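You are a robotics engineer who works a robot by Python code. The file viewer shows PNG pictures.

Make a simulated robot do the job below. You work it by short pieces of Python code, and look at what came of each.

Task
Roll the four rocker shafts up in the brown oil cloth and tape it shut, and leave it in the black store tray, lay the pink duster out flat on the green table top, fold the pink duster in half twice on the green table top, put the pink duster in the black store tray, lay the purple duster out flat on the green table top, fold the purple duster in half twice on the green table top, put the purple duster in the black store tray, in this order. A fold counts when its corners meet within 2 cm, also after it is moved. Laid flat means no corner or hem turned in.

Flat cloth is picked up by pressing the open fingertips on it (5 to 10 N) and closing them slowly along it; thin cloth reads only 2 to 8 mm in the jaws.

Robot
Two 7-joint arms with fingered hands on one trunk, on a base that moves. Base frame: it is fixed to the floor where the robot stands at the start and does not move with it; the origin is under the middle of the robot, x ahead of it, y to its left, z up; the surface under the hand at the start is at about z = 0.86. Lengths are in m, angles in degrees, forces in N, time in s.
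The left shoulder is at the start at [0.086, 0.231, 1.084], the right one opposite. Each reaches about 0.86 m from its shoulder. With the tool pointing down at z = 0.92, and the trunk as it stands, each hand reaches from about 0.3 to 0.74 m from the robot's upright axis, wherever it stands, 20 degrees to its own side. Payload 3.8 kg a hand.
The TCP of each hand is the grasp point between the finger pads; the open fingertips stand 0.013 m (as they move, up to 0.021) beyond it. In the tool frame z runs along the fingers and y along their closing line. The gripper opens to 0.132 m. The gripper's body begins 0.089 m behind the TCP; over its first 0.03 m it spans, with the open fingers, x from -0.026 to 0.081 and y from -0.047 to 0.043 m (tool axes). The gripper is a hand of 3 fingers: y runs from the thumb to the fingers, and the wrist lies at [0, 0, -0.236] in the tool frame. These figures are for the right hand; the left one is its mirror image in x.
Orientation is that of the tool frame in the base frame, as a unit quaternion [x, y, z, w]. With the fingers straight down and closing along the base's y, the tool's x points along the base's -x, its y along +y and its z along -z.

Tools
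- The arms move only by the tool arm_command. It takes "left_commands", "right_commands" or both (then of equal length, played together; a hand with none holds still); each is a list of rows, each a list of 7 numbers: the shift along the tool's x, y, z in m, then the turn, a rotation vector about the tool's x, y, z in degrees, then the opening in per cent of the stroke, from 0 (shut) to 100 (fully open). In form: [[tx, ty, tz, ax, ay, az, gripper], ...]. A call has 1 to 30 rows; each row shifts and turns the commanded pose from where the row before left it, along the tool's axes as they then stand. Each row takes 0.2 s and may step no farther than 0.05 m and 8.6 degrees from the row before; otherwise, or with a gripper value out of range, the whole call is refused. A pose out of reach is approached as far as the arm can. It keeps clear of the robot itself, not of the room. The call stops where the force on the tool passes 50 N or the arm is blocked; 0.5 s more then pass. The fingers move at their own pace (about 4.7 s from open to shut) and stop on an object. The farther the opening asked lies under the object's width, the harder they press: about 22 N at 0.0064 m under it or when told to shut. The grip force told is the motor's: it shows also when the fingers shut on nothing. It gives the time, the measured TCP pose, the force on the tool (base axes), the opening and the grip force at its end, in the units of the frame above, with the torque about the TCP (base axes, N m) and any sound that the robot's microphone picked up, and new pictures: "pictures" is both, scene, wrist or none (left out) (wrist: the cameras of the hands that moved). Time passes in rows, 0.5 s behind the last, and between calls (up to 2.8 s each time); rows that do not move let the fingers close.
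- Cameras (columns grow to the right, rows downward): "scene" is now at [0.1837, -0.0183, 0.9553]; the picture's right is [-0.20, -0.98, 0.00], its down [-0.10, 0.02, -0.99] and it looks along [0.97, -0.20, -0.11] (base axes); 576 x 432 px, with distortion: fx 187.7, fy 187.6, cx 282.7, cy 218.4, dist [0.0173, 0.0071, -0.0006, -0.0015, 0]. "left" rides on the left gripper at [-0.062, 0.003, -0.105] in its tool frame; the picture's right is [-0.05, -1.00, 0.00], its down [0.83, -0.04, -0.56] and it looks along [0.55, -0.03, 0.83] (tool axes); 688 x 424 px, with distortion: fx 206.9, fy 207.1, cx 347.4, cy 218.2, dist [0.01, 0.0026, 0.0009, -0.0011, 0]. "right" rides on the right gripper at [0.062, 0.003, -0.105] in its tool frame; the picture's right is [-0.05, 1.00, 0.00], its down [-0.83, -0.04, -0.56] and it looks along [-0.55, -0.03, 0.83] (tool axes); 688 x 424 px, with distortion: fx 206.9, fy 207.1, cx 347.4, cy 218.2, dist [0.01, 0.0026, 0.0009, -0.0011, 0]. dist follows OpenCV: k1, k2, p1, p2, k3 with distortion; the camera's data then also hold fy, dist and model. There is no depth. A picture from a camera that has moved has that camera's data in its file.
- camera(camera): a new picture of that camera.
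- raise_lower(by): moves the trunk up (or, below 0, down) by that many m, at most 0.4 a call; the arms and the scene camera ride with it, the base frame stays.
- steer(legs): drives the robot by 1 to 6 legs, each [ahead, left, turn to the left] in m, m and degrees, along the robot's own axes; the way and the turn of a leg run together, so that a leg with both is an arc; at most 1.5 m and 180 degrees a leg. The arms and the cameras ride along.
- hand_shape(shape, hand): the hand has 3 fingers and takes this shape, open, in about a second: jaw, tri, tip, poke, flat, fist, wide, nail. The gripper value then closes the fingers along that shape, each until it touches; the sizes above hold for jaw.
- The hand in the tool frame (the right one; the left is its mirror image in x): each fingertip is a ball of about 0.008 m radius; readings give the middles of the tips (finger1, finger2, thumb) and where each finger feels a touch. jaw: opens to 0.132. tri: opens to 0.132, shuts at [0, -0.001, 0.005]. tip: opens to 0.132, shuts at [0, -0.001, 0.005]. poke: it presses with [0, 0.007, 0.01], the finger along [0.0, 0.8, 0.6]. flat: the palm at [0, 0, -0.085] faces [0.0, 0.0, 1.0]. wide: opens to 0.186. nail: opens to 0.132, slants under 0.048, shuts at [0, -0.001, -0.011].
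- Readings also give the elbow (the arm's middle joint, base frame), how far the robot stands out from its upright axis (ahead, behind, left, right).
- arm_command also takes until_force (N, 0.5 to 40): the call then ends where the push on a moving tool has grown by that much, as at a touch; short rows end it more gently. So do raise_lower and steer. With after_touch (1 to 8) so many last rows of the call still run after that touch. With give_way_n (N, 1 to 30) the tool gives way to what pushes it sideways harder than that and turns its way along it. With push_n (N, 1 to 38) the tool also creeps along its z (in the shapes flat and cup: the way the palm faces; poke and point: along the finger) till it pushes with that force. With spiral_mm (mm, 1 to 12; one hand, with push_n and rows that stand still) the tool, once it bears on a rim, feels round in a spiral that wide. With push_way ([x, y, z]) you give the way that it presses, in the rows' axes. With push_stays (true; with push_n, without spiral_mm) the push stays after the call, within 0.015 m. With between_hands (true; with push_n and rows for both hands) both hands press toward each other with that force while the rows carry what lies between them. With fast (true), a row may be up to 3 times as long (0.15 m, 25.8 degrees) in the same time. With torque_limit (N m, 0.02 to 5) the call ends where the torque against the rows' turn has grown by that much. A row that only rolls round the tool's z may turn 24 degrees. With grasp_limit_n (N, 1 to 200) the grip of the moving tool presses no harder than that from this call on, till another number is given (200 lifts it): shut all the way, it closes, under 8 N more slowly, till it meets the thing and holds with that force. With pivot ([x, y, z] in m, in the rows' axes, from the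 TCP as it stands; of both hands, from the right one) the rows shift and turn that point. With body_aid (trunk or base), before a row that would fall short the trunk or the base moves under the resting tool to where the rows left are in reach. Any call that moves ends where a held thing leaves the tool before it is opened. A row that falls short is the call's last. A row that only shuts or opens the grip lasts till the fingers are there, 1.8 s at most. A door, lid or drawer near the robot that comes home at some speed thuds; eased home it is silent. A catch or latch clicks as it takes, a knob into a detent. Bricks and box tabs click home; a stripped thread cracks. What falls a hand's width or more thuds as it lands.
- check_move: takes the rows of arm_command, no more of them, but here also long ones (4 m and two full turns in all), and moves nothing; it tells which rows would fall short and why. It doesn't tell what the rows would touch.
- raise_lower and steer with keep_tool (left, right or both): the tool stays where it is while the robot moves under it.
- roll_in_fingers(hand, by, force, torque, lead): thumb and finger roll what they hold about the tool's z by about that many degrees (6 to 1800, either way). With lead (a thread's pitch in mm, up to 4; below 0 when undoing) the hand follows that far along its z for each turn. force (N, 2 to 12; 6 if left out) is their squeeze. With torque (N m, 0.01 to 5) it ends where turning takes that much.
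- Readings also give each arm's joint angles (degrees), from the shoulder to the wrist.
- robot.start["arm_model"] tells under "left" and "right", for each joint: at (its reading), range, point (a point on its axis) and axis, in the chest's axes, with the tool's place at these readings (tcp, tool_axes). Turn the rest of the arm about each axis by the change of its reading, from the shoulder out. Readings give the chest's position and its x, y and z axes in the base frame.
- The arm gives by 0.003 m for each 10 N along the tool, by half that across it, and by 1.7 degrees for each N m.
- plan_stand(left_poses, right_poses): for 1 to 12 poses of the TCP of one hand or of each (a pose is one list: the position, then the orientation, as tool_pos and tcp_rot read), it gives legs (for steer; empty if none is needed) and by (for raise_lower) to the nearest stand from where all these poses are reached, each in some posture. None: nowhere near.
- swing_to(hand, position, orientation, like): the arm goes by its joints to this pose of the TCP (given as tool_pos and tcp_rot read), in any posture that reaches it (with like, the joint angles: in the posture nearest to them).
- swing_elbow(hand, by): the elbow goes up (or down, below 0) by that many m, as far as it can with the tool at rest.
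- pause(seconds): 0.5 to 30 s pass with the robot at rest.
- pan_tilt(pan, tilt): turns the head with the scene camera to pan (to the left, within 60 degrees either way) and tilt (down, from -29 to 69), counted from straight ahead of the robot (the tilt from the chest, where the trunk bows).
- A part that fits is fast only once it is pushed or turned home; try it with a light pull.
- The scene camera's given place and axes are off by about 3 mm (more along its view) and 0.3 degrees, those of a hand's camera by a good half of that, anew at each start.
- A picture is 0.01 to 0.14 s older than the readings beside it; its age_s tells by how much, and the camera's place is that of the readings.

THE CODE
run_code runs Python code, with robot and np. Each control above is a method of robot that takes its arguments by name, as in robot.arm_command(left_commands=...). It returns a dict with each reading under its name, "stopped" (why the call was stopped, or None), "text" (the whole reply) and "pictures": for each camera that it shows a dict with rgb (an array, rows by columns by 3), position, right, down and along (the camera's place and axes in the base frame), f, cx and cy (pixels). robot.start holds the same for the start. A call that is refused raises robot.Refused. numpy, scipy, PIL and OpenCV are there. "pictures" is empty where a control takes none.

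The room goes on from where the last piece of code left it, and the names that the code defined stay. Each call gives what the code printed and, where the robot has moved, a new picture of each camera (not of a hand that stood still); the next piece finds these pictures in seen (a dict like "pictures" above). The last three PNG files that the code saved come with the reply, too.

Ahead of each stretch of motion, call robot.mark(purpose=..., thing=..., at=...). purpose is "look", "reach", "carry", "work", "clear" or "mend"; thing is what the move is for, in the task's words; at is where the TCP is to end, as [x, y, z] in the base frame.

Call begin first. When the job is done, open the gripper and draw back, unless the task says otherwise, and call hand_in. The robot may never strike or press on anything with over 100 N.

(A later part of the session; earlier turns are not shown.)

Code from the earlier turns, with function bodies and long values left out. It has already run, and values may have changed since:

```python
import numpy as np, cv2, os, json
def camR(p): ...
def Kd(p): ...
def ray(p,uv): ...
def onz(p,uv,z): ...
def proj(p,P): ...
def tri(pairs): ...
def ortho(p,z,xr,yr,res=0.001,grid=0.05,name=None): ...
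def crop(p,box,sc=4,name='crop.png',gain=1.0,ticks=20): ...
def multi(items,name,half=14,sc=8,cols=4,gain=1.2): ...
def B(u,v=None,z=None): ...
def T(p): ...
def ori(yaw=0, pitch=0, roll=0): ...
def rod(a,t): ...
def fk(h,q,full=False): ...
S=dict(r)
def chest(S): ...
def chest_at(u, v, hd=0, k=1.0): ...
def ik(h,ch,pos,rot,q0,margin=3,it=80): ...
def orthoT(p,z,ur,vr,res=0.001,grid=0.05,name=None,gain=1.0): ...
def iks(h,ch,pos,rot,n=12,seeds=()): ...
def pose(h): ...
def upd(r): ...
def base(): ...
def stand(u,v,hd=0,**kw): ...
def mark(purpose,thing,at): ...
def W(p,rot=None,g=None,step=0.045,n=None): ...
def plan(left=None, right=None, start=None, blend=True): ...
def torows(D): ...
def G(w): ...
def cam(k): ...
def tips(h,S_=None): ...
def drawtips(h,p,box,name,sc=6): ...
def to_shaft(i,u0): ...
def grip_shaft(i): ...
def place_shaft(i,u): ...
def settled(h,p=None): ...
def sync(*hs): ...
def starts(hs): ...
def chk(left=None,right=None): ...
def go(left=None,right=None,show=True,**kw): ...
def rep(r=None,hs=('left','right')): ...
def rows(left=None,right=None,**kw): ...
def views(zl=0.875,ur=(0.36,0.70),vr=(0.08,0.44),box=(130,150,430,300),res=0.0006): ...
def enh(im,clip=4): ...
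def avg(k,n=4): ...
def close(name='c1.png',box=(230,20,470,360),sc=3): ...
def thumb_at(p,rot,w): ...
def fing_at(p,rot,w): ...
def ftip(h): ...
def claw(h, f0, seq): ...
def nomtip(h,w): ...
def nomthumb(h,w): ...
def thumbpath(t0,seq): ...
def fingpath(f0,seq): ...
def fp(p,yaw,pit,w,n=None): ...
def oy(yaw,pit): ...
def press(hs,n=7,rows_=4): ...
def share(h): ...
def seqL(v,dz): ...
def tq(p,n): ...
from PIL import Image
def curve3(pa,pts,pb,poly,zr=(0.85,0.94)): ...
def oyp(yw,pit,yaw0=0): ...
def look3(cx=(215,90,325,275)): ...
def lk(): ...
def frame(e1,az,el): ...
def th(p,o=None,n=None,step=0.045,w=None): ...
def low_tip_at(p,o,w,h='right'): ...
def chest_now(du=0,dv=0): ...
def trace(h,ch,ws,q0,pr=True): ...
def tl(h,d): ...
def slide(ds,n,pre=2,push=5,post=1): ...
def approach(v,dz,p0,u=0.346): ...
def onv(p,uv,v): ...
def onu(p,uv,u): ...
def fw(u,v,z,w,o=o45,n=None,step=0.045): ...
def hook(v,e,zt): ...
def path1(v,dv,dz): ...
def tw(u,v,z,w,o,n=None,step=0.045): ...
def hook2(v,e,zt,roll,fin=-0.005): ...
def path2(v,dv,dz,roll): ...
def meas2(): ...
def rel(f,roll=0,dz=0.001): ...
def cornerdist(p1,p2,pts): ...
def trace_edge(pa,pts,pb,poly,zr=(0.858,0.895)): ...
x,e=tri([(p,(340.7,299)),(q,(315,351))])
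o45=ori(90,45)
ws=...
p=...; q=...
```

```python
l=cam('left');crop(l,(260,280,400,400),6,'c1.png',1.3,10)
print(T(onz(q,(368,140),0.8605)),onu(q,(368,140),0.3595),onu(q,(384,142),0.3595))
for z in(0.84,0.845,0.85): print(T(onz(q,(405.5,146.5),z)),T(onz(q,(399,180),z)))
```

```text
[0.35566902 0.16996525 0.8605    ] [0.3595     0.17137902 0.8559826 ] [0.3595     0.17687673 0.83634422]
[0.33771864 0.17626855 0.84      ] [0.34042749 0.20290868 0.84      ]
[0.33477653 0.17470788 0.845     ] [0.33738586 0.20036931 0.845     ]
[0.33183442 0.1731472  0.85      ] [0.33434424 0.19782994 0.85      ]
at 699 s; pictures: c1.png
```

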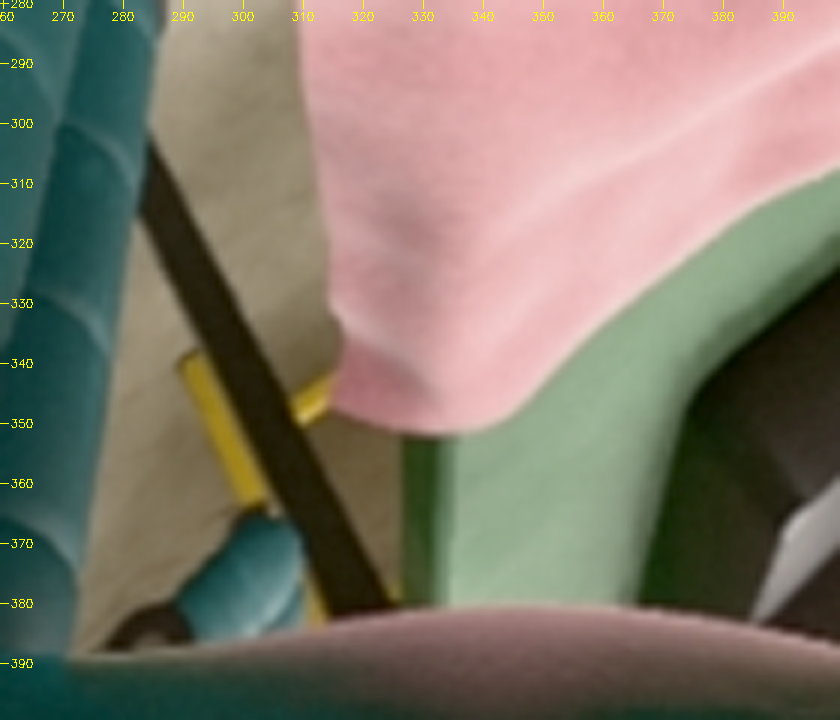

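```python
x,e=tri([(q,(405.5,146.5)),(l,(314,347))]);print(T(x),e)
e_,zt=0.3595,0.8605;v=0.191
mark('mend','pink duster',(0.355,v,0.88))
ws=[fw(0.316,v,zt-0.022,0.066,n=3),fw(0.333,v,zt-0.041,0.066,n=2),fw(e_-0.0105,v,zt-0.036,0.060,n=2),fw(e_-0.0115,v,zt-0.006,0.03,n=6),fw(e_-0.0115,v,zt+0.004,0.004,n=4),W(None,None,0,n=3)]
if chk(None,ws):
    r=go(None,ws)
    p=avg('scene',3);crop(p,(140,190,420,360),4,'c1.png',1.4,20)
    q=cam('right');crop(q,(240,110,480,330),4,'c2.png',1.3,20)
    print(ftip('right'))
```

```text
[0.333949   0.17591516 0.84007517] [0.0032, 0.0032]
20 ['every row is in reach']
t 702.0 stopped: stopped in row 14 (right hand): the held thing left the tool; the commanded pose is now the measured one
 right: T[0.3591 0.1907 0.8739] z[ 0.71  0.   -0.71] y[-0.71 -0.   -0.71] F[ 0.4 -1.  -0.1] w0.0244 gf0.1 q[124, 42, -118, 132, 38, -76, -46]
  > stops so far: 1
(array([0.34864409, 0.19036473, 0.85725502]), array([0.37346197, 0.19030232, 0.88482682]))
at 703 s; pictures: scene, right, c1.png, c2.png
```

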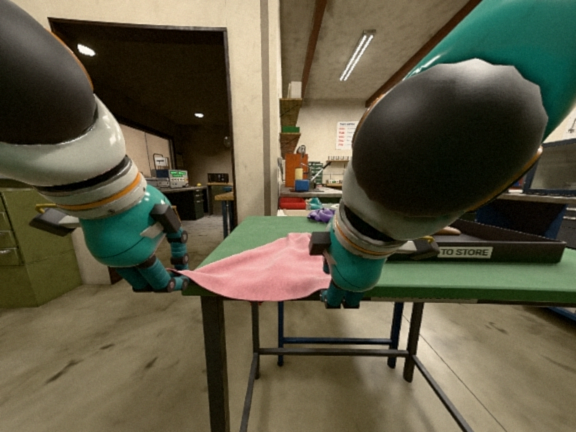

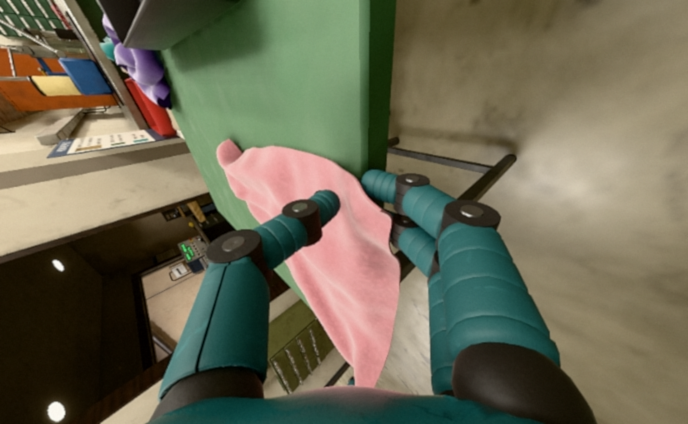

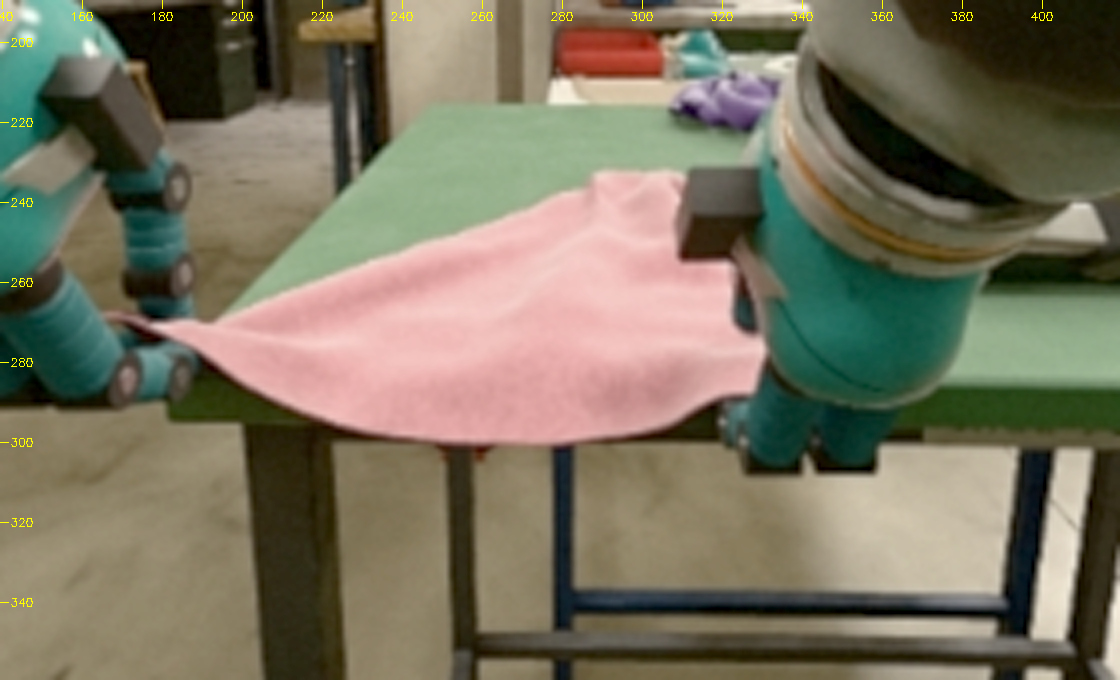

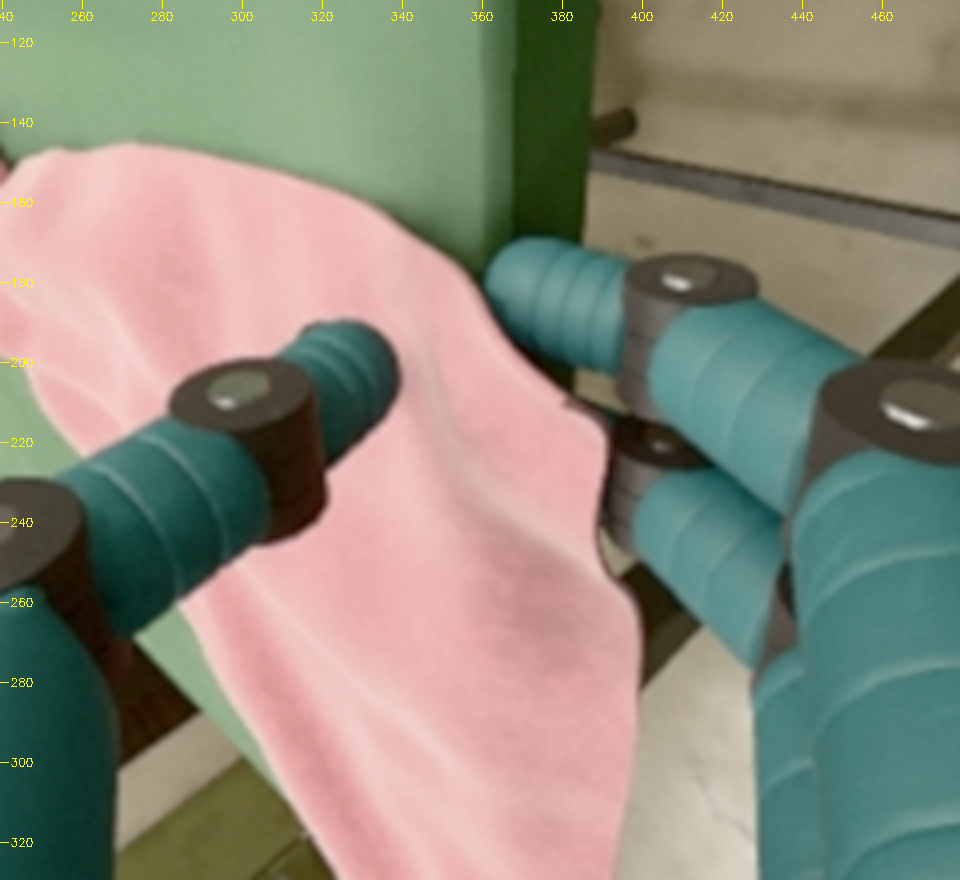

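```python
q=avg('right',3);l=avg('left',3)
crop(q,(330,160,440,290),8,'c2.png',1.4,10);crop(l,(270,290,400,400),8,'c1.png',1.4,10)
print(S['text'][-900:])
```

```text
ool_pos: [0.3865, 0.1261, 0.8739]
right_tcp_rot: [-0.595, 0.706, -0.293, 0.248]
right_contact_force: [0.2, -1.0, -0.1]
right_wrist_torque: [0.11, 0.05, 0.08]
right_gripper_width: 0.0244
right_grip_force: 0.1
right_shape: jaw
right_fingertips: [[0.0121, 0.0191, 0.005], [-0.0115, 0.0192, 0.0037], [0.0004, -0.0179, 0.0025]]
right_joint angles: [124.1, 41.9, -117.8, 131.5, 37.9, -76.1, -45.9]
right_elbow: [0.248, -0.07, 1.237]
right joints allow a turn about the tool's z of: [330.0, -160.0]
trunk travel left (down, up): [-0.429, 0.052]
robot x, y, heading: [-0.0738, 0.2762, -9.3]
stands out: [0.5, 0.28, 0.49, 0.37]
chest position: [-0.0504, 0.2757, 1.1327]
chest axes: [[0.9311, -0.154, -0.3306], [0.1631, 0.9866, 0.0], [0.3262, -0.0539, 0.9438]]
head pan, tilt: [-0.1, 11.9]
stops so far: 1
stopped in row 14 (right hand): the held thing left the tool; the commanded pose is now the measured one
at 703 s; pictures: c2.png, c1.png
```

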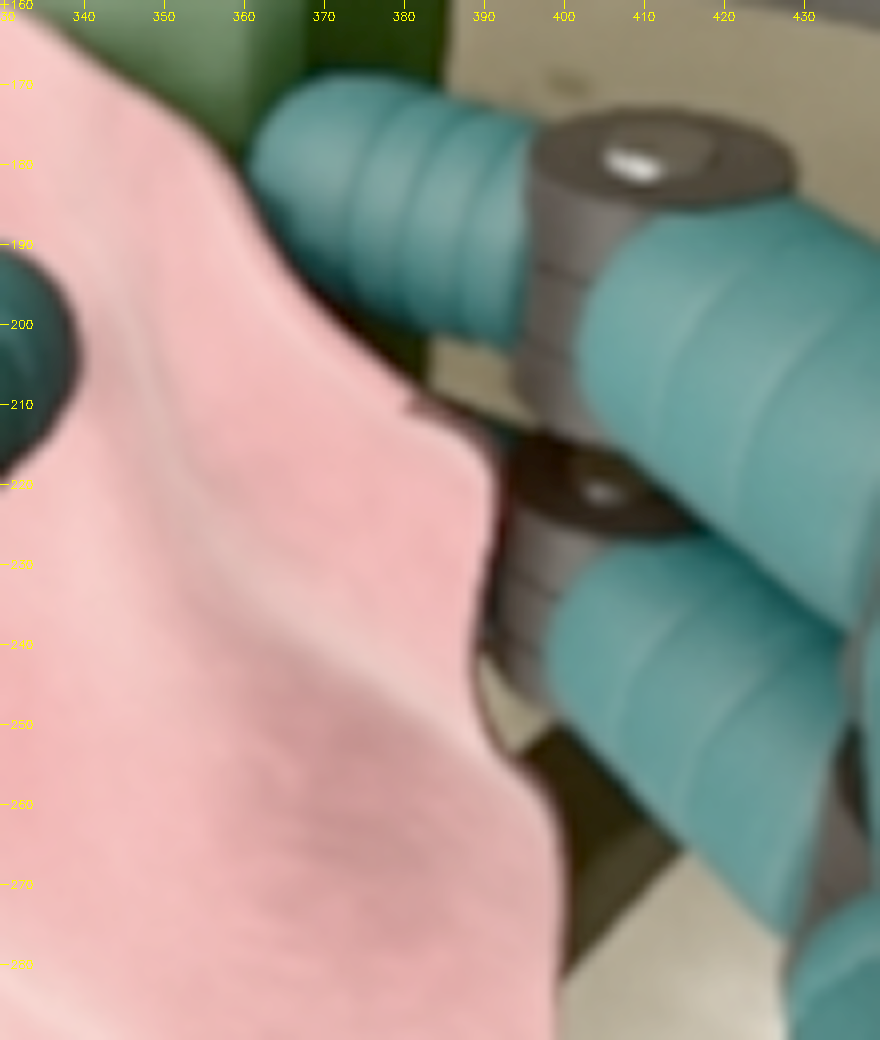

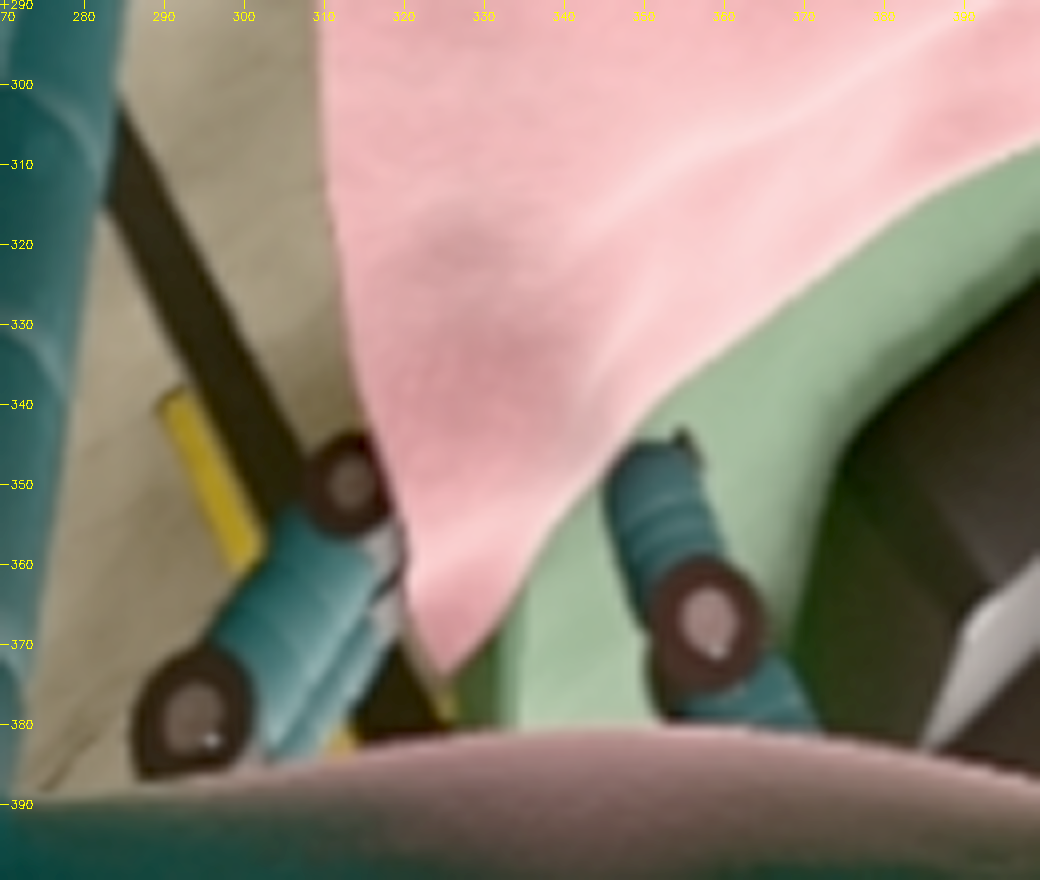

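```python
x,e=tri([(q,(380.5,210.5)),(l,(325,374))]);print(T(x),e)
print(T(tips('right')))
for t in tips('right'): print(proj(l,t),proj(q,t))
```

```text
[0.32956146 0.17971745 0.87605765] [0.0028, 0.0028]
[[0.3491778  0.17856702 0.85681429]
 [0.34811039 0.20216244 0.85769575]
 [0.37346197 0.19030232 0.88482682]]
[332.73719579 350.25300385] [378.66988864 184.07657797]
[332.67084349 342.33992702] [377.93770693 219.23951292]
[360.77325441 354.13064349] [317.03141209 206.80947307]
at 703 s; pictures: none, as the robot has not moved
```

```python
sync('right')
ws=[fw(e_-0.0115,0.194,zt+0.002,0.004,n=4),W(None,None,0,n=3)]
r=go(None,ws)
q=avg('right',2);l=avg('left',2)
crop(q,(290,140,440,290),6,'c2.png',1.4,10);crop(l,(270,290,400,400),7,'c1.png',1.4,10)
print(ftip('right'));print([x for x in S['text'].split('\n') if 'touch' in x])
```

```text
t 704.9 stopped: None
 right: T[0.3517 0.1941 0.8738] z[ 0.71  0.   -0.71] y[-0.71 -0.   -0.71] F[ 0.7 -1.   0.2] w0.0007 gf17.8 q[124, 41, -117, 132, 38, -78, -45]
  > stops so far: 1
(array([0.34933924, 0.19435524, 0.86602214]), array([0.35520921, 0.19396304, 0.87408283]))
[]
at 705 s; pictures: scene, right, c2.png, c1.png
```

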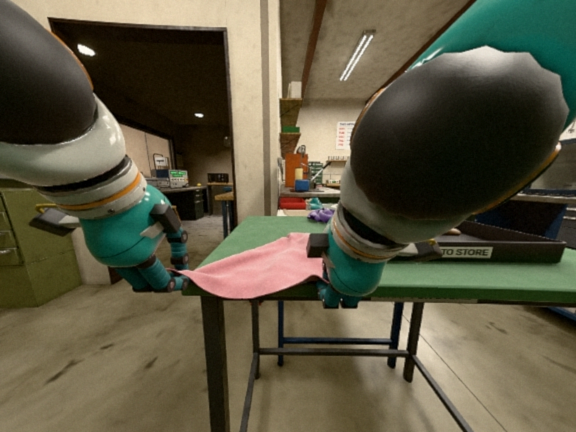

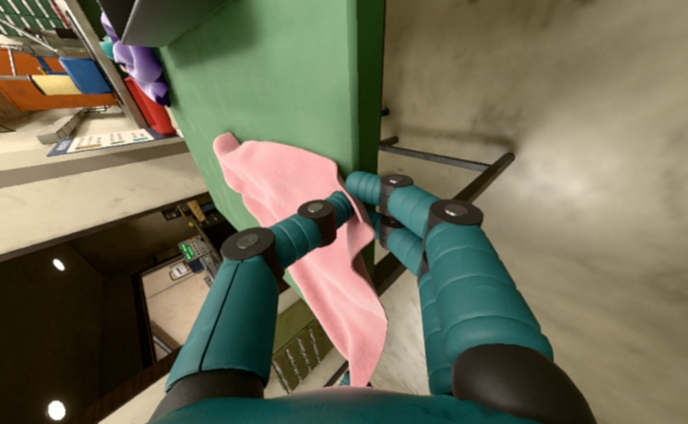

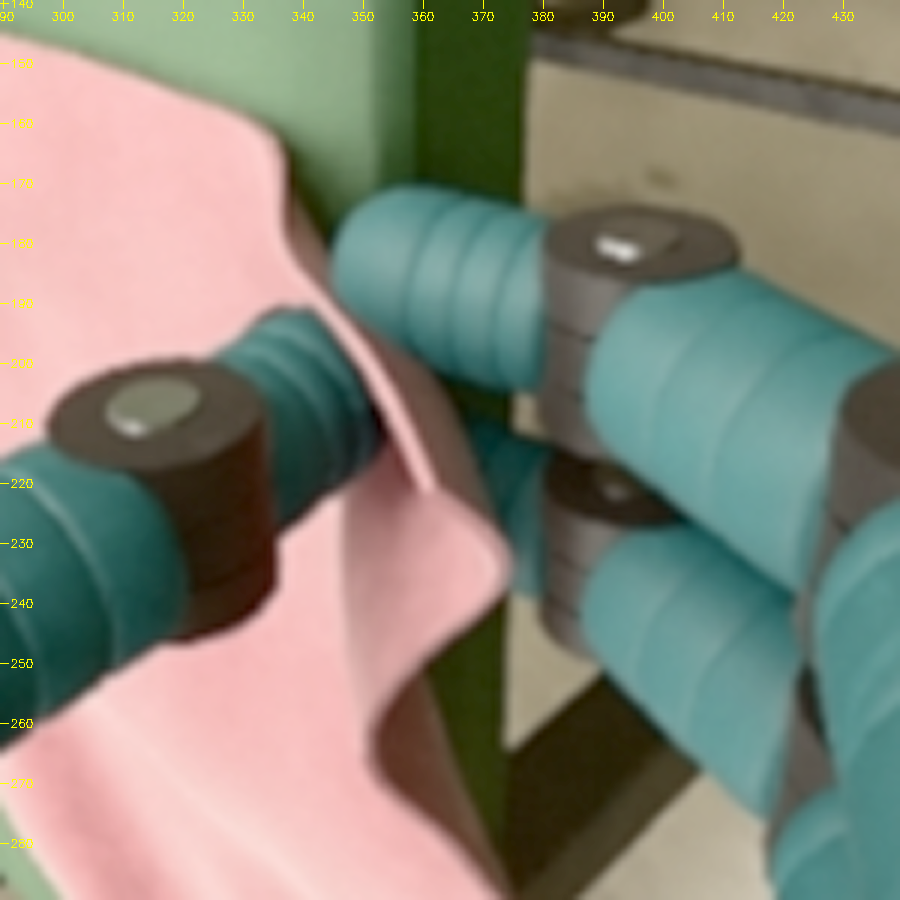

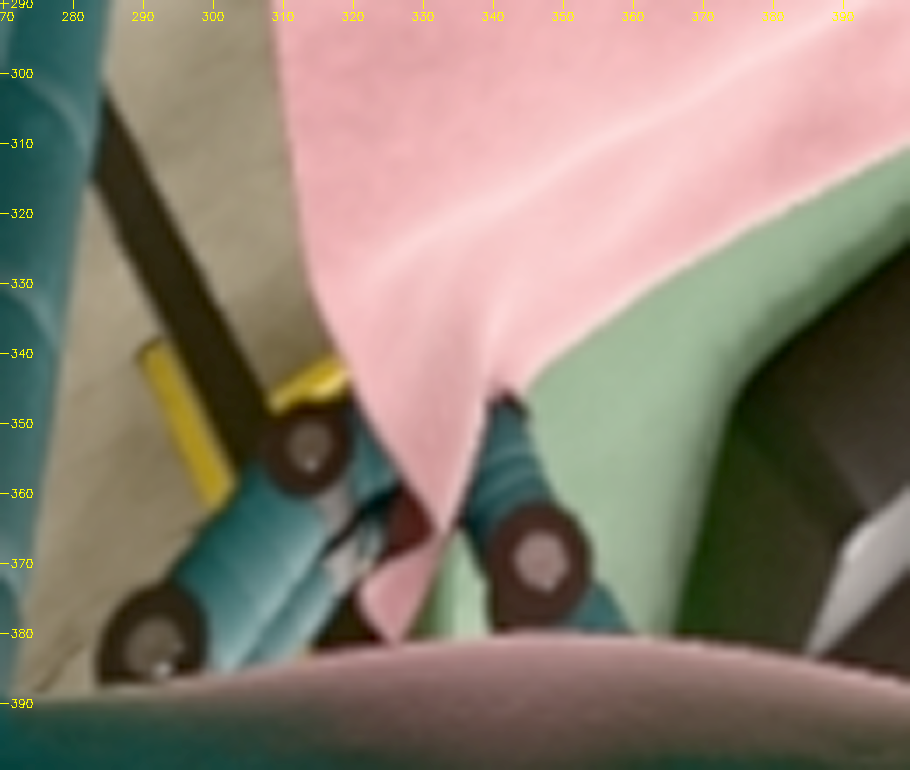

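```python
sync('left','right')
vc=0.264;hw=0.115
L=[W((0.342,0.415,0.93),ori(90,35)),W((0.36,0.40,1.03),ori(90,30)),W((0.36,vc+hw,1.17),ori(90,30))]
Rr=[W((0.348,0.188,0.925),ori(90,40)),W((0.362,0.17,1.03),ori(90,30)),W((0.364,vc-hw,1.174),ori(90,30))]
mark('mend','pink duster',(0.364,vc-hw,1.174))
if chk(L,Rr):
    r=go(L,Rr)
    p=avg('scene',3);crop(p,(140,60,440,330),3,'c1.png',1.4,20)
```

```text
9 ['every row is in reach']
t 707.2 stopped: None
 left: T[0.3596 0.3784 1.1695] z[ 0.5  -0.   -0.87] y[-0.87 -0.   -0.5 ] F[ 0.3 -0.9 -0.4] w0.0 gf10.1 q[149, 68, -92, 114, -79, 82, 76]
 right: T[0.3641 0.1487 1.1736] z[ 0.5  -0.   -0.87] y[-0.87  0.   -0.5 ] F[ 0.3 -0.9 -0.1] w0.0 gf21.6 q[152, 68, -96, 113, 103, -80, -105]
  > stops so far: 1
at 710 s; pictures: scene, right, left, c1.png
```

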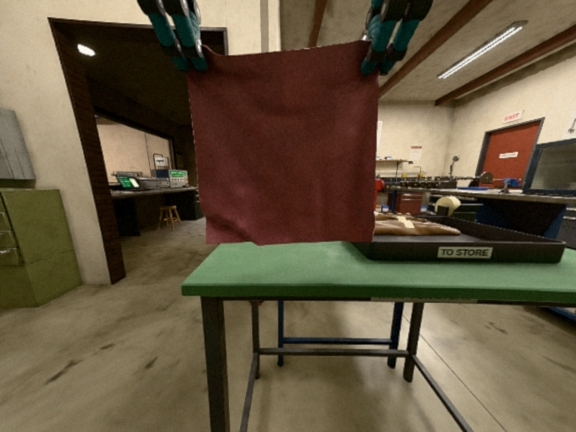

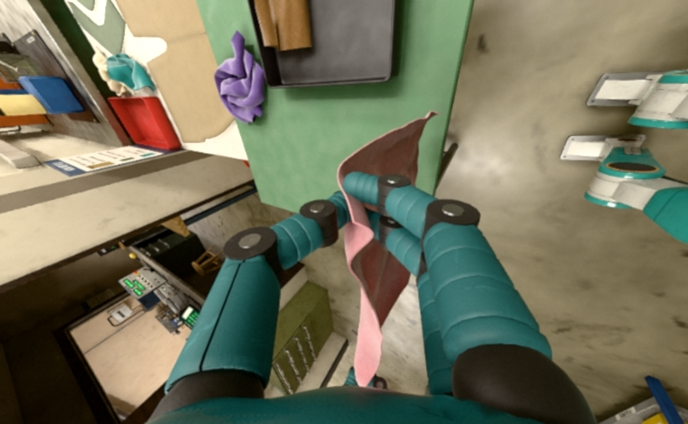

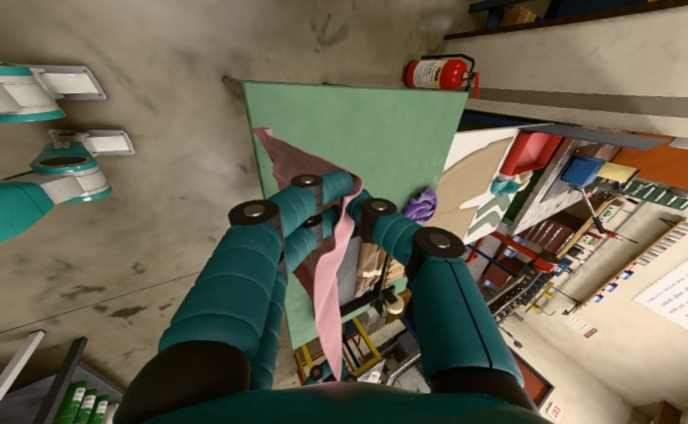

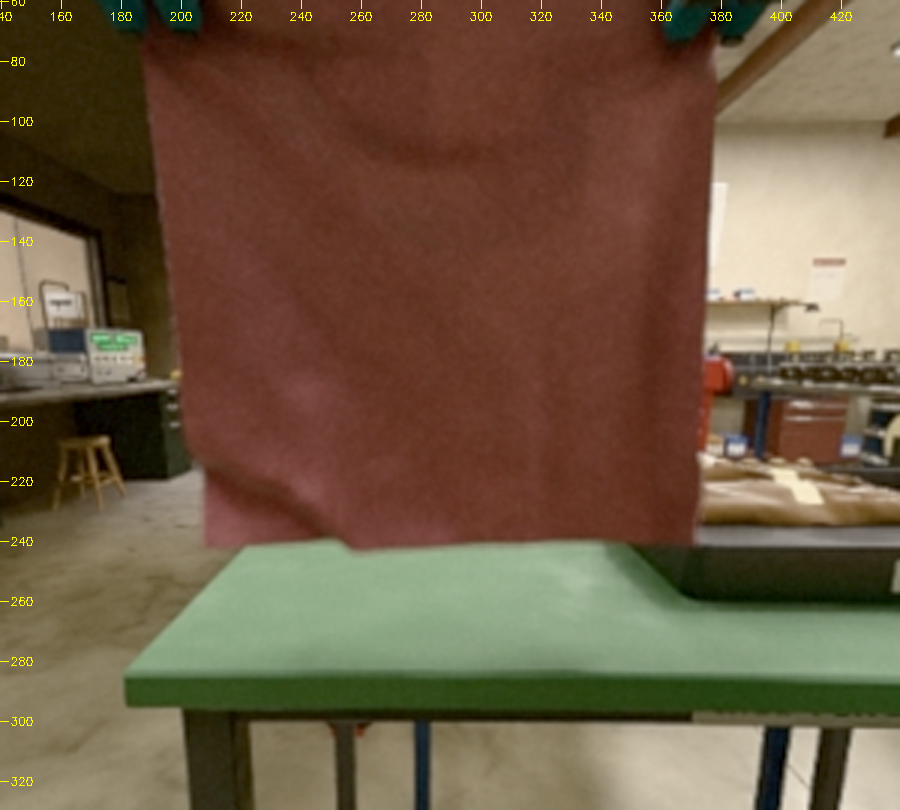

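```python
hw=0.117
def both(u,z,pit,hw=hw,vc=0.264,**k):
    return W((u-0.004,vc+hw,z-0.004),ori(90,pit),**k),W((u,vc-hw,z),ori(90,pit),**k)
path=[(0.325,1.125,30),(0.325,1.03,30),(0.365,0.965,28),(0.45,0.928,25),(0.55,0.908,22),(0.625,0.902,22)]
st=[0.04,0.04,0.03,0.025,0.022,0.02]
LR=[both(*a,step=s) for a,s in zip(path,st)];L=[a for a,b in LR];Rr=[b for a,b in LR]
mark('mend','pink duster',(0.625,vc-hw,0.902))
if chk(L,Rr):
    r=go(L,Rr)
    A=views(0.862,(0.33,0.70),(0.08,0.44),(130,170,430,310))
```

```text
21 ['every row is in reach']
t 714.8 stopped: None
 left: T[0.6208 0.3804 0.8977] z[ 0.38 -0.   -0.93] y[-0.93  0.   -0.38] F[ 0.1 -0.7 -0.2] w0.0 gf9.9 q[112, 31, -96, 43, -84, 61, 37]
 right: T[0.6241 0.146  0.901 ] z[ 0.37  0.   -0.93] y[-0.93  0.   -0.37] F[ 0.4 -0.4  0. ] w0.0 gf21.8 q[113, 32, -100, 44, 100, -60, -143]
  > stops so far: 1
at 715 s; pictures: scene, right, left, o.png, c3.png
```

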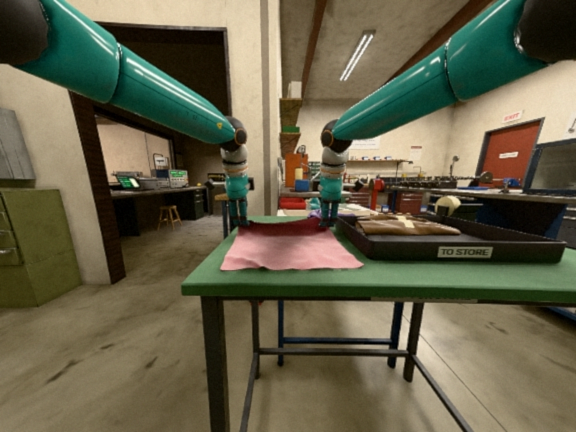

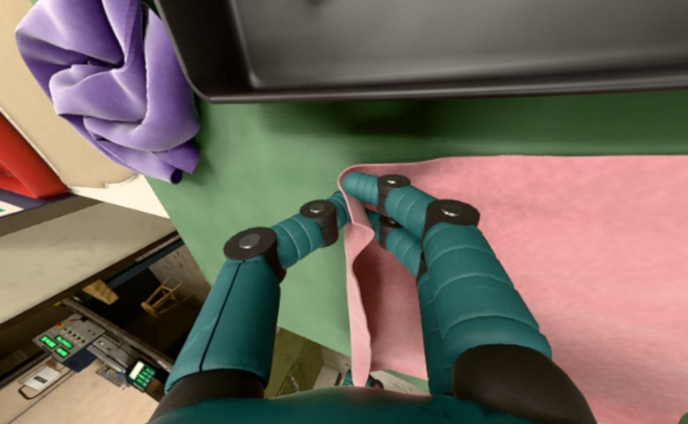

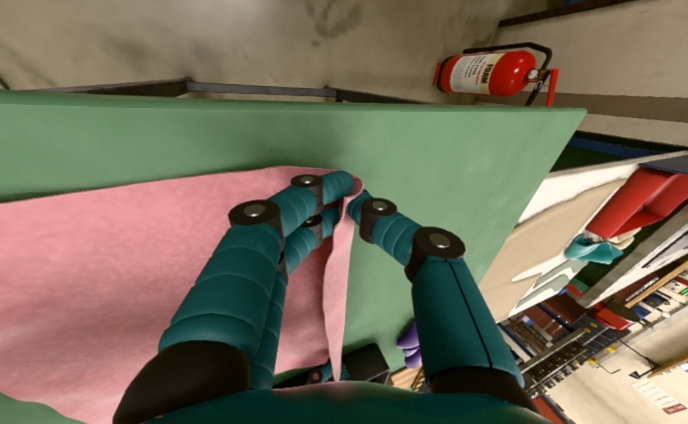

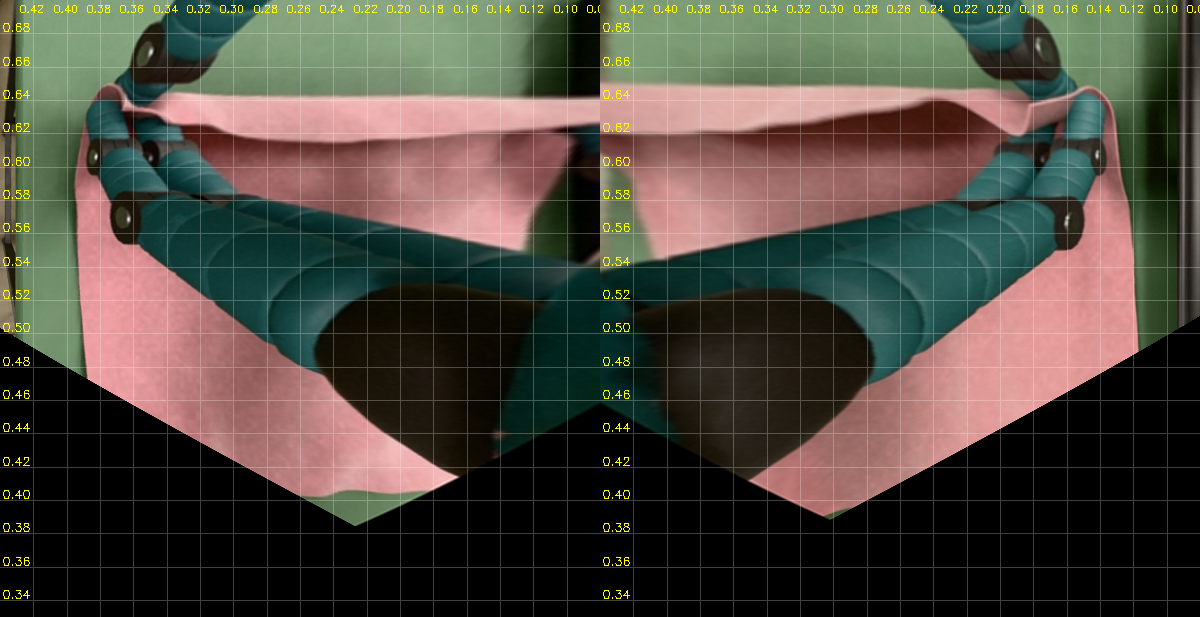

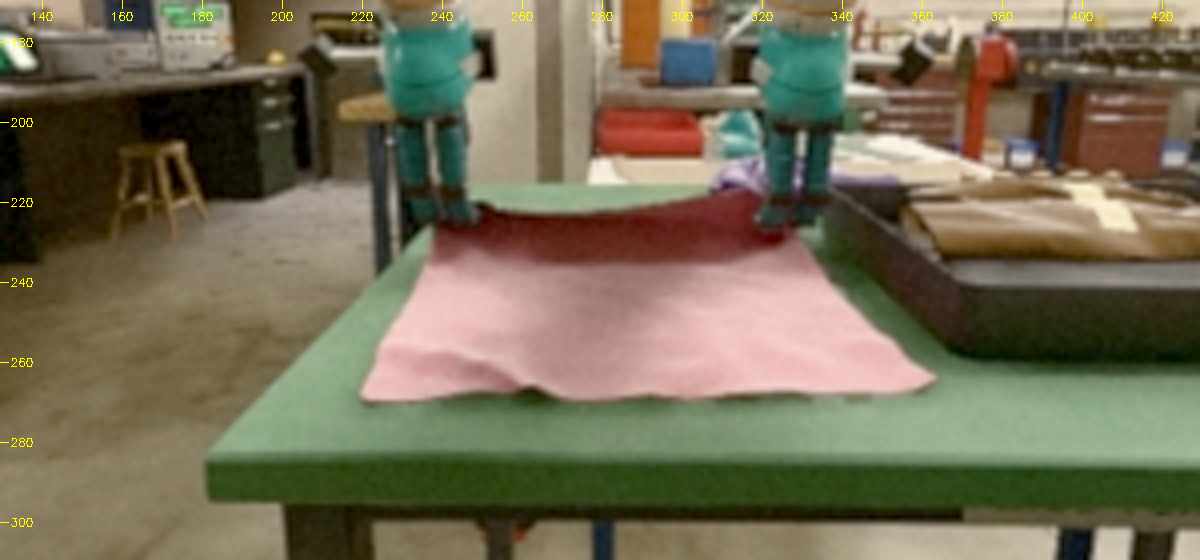

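```python
p=avg('scene',4);crop(p,(205,205,375,290),7,'c1.png',1.2,10)
for z in(0.8525,0.856):
    print(z,[T(onz(p,uv,z)).round(4) for uv in [(219.5,269.5),(363,264),(350,267.5),(280,269),(181,284.3),(400,284.8)]])
```

```text
0.8525 [array([0.412 , 0.3886, 0.8525]), array([0.4378, 0.1024, 0.8525]), array([0.4219, 0.1343, 0.8525]), array([0.4143, 0.2722, 0.8525]), array([0.3607, 0.4345, 0.8525]), array([0.3617, 0.0733, 0.8525])]
0.856 [array([0.4052, 0.3861, 0.856 ]), array([0.4305, 0.1057, 0.856 ]), array([0.4149, 0.137 , 0.856 ]), array([0.4075, 0.272 , 0.856 ]), array([0.3549, 0.431 , 0.856 ]), array([0.356 , 0.0772, 0.856 ])]
at 715 s; pictures: c1.png
```

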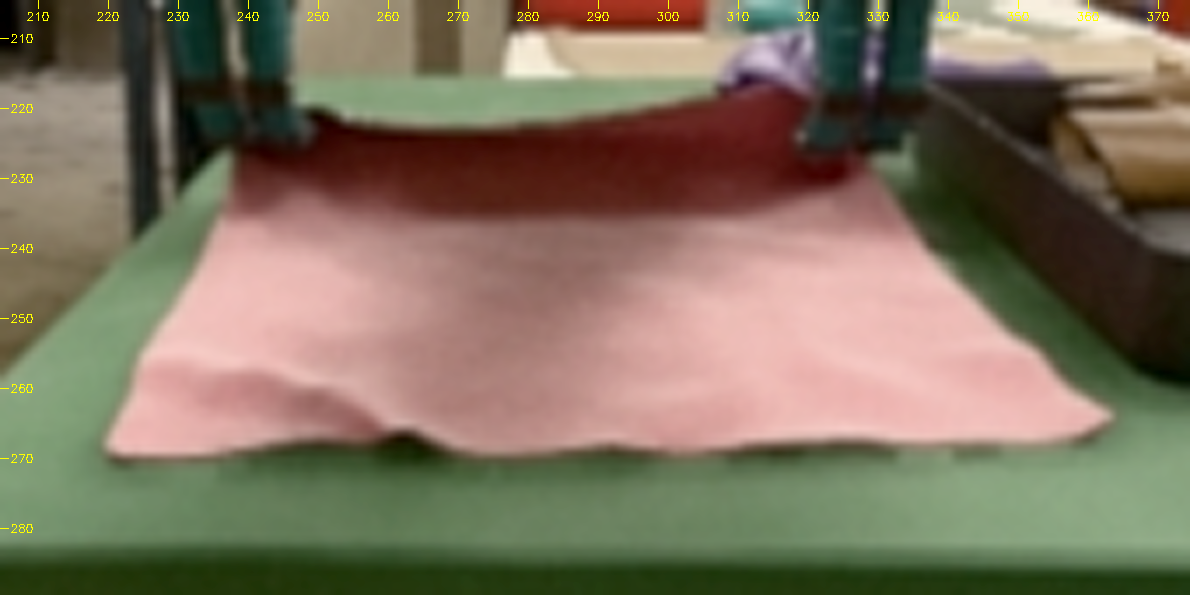

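```python
def bw(l,r,pit,**k): return W(l,ori(90,pit),**k),W(r,ori(90,pit),**k)
LR=[bw((0.590,0.379,0.945),(0.598,0.144,0.945),20,step=0.025),bw((0.540,0.375,0.972),(0.555,0.139,0.969),14,step=0.025),bw((0.505,0.372,0.947),(0.526,0.136,0.946),14,step=0.018),bw((0.4685,0.370,0.911),(0.4935,0.134,0.914),17,step=0.015)]
L=[a for a,b in LR];Rr=[b for a,b in LR]
mark('work','pink duster',(0.4935,0.134,0.914))
if chk(L,Rr):
    r=go(L,Rr)
    A=views(0.860,(0.37,0.62),(0.08,0.44),(190,190,400,300))
```

```text
13 ['every row is in reach']
t 718.2 stopped: None
 left: T[0.4679 0.3703 0.9109] z[ 0.29  0.   -0.96] y[-0.96 -0.   -0.29] F[ 0.6 -0.8 -0.1] w0.0 gf9.9 q[120, 50, -101, 93, -90, 63, 68]
 right: T[0.4924 0.1334 0.9136] z[ 0.29 -0.   -0.96] y[-0.96  0.   -0.29] F[ 0.3 -0.5 -0.1] w0.0 gf22.0 q[120, 52, -104, 88, 93, -61, -118]
  > stops so far: 1
at 719 s; pictures: scene, right, left, o.png, c3.png
```

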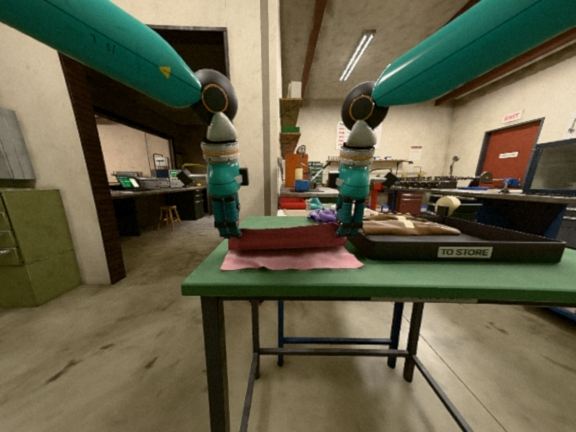

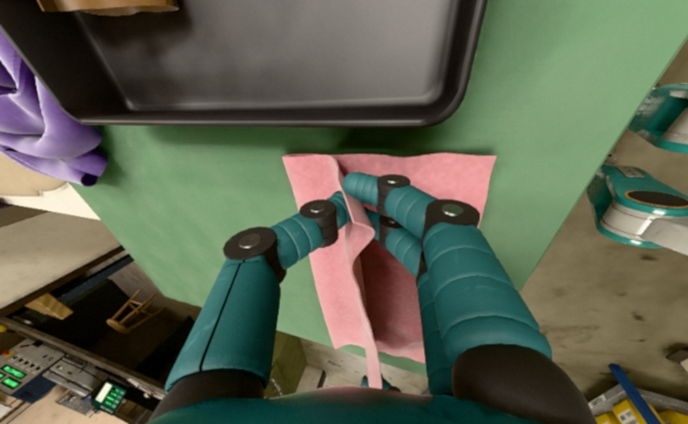

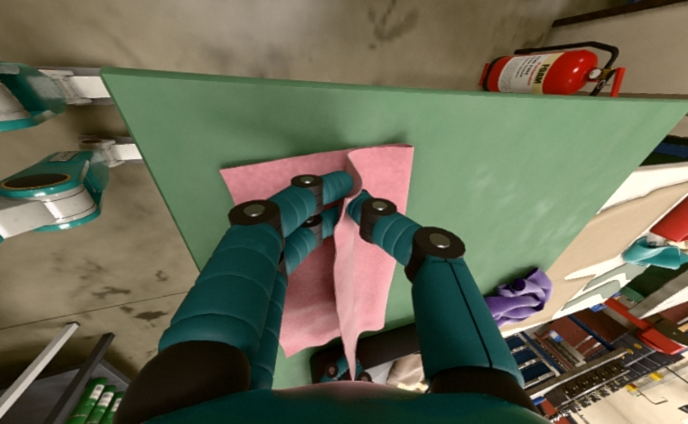

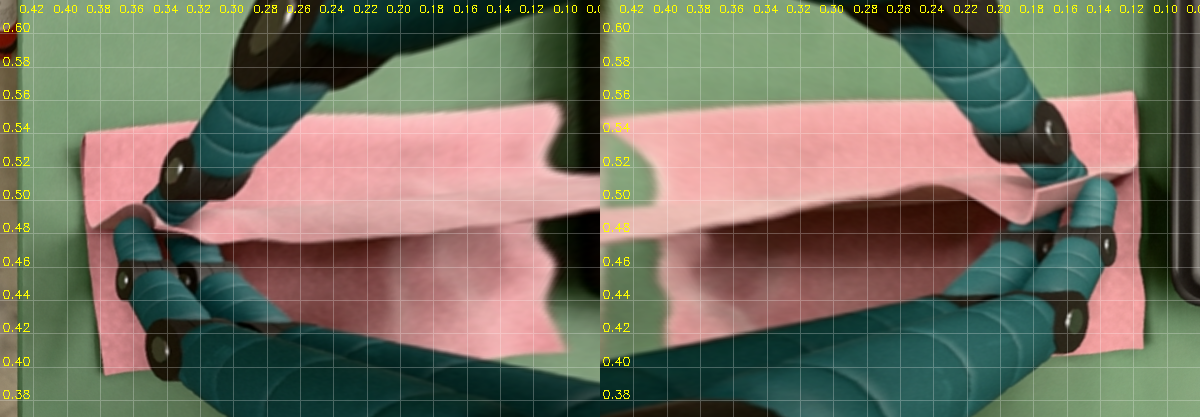

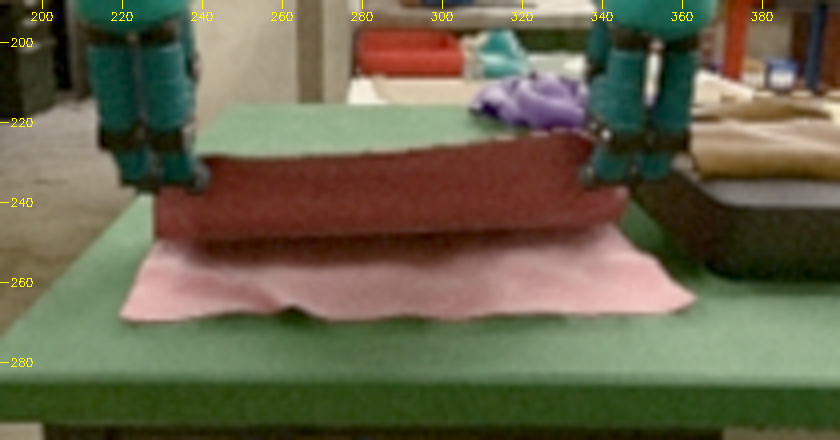

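```python
l=avg('left',3);q=avg('right',3);p=avg('scene',3)
a=crop(l,(300,135,400,255),6,None,1.3,10);b=crop(q,(300,135,400,255),6,None,1.3,10)
Image.fromarray(np.hstack([a,b])).save('c1.png')
a=crop(l,(300,330,400,400),6,None,1.5,10);b=crop(q,(330,330,430,400),6,None,1.5,10)
Image.fromarray(np.hstack([a,b])).save('c2.png')
a=crop(p,(205,205,275,275),9,None,1.5,10);b=crop(p,(305,205,375,275),9,None,1.5,10)
Image.fromarray(np.hstack([a,b])).save('c3.png')
```

```text
at 719 s; pictures: c1.png, c2.png, c3.png
```

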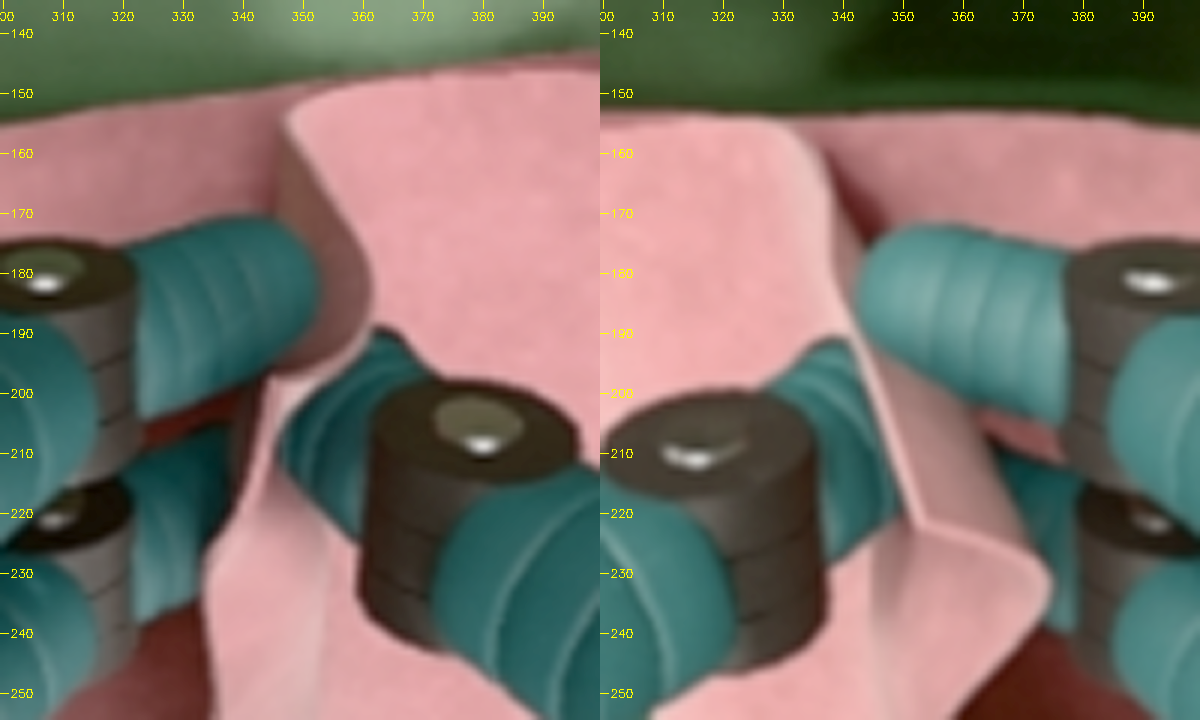

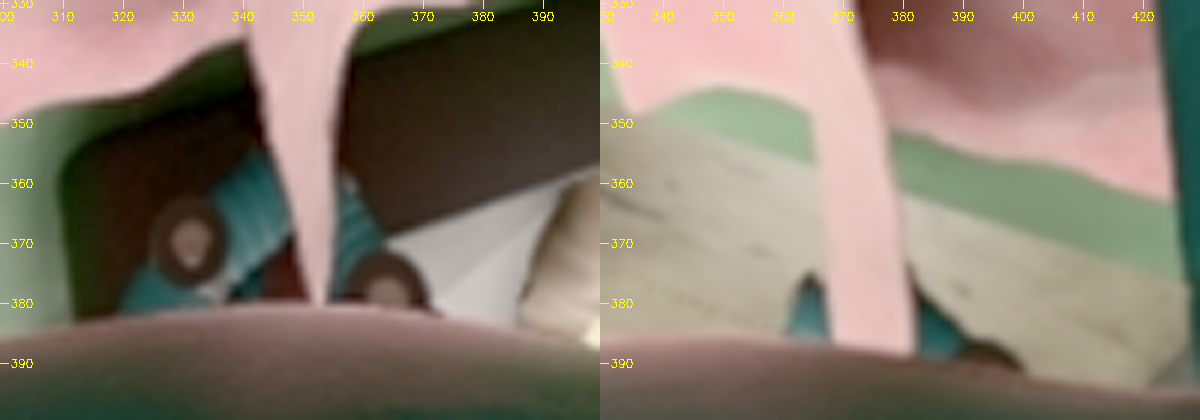

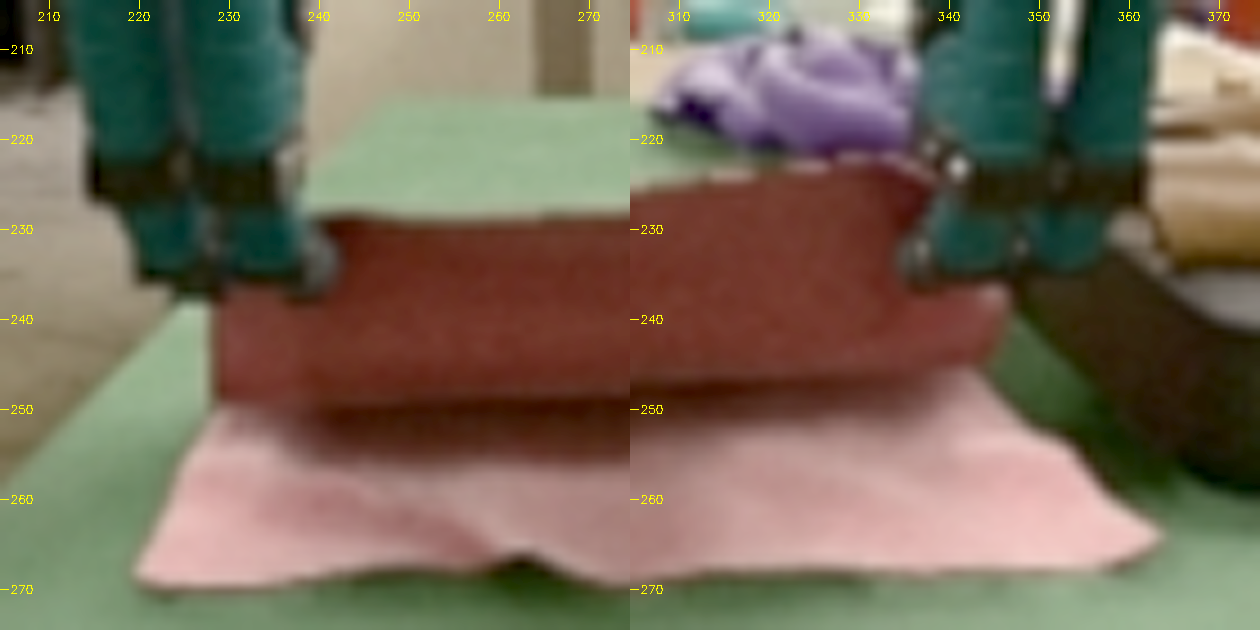

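```python
LR=[bw((0.443,0.367,0.903),(0.468,0.134,0.908),18,n=4),bw((0.424,0.365,0.886),(0.451,0.134,0.891),19,n=4)]
L=[a for a,b in LR];Rr=[b for a,b in LR]
mark('work','pink duster',(0.451,0.134,0.891))
r=go(L,Rr)
A=views(0.861,(0.37,0.62),(0.08,0.44),(190,190,400,300))
```

```text
t 720.6 stopped: None
 left: T[0.4241 0.3646 0.886 ] z[ 0.33  0.   -0.95] y[-0.95 -0.   -0.33] F[ 0.2 -0.2 -0.3] w0.0 gf9.9 q[120, 52, -104, 105, -99, 61, 82]
 right: T[0.4497 0.1329 0.8896] z[ 0.32  0.   -0.95] y[-0.95  0.   -0.32] F[ 0.3 -0.8  0.1] w0.0 gf22.2 q[121, 56, -108, 102, 84, -57, -105]
  > stops so far: 1
at 721 s; pictures: scene, right, left, o.png, c3.png
```

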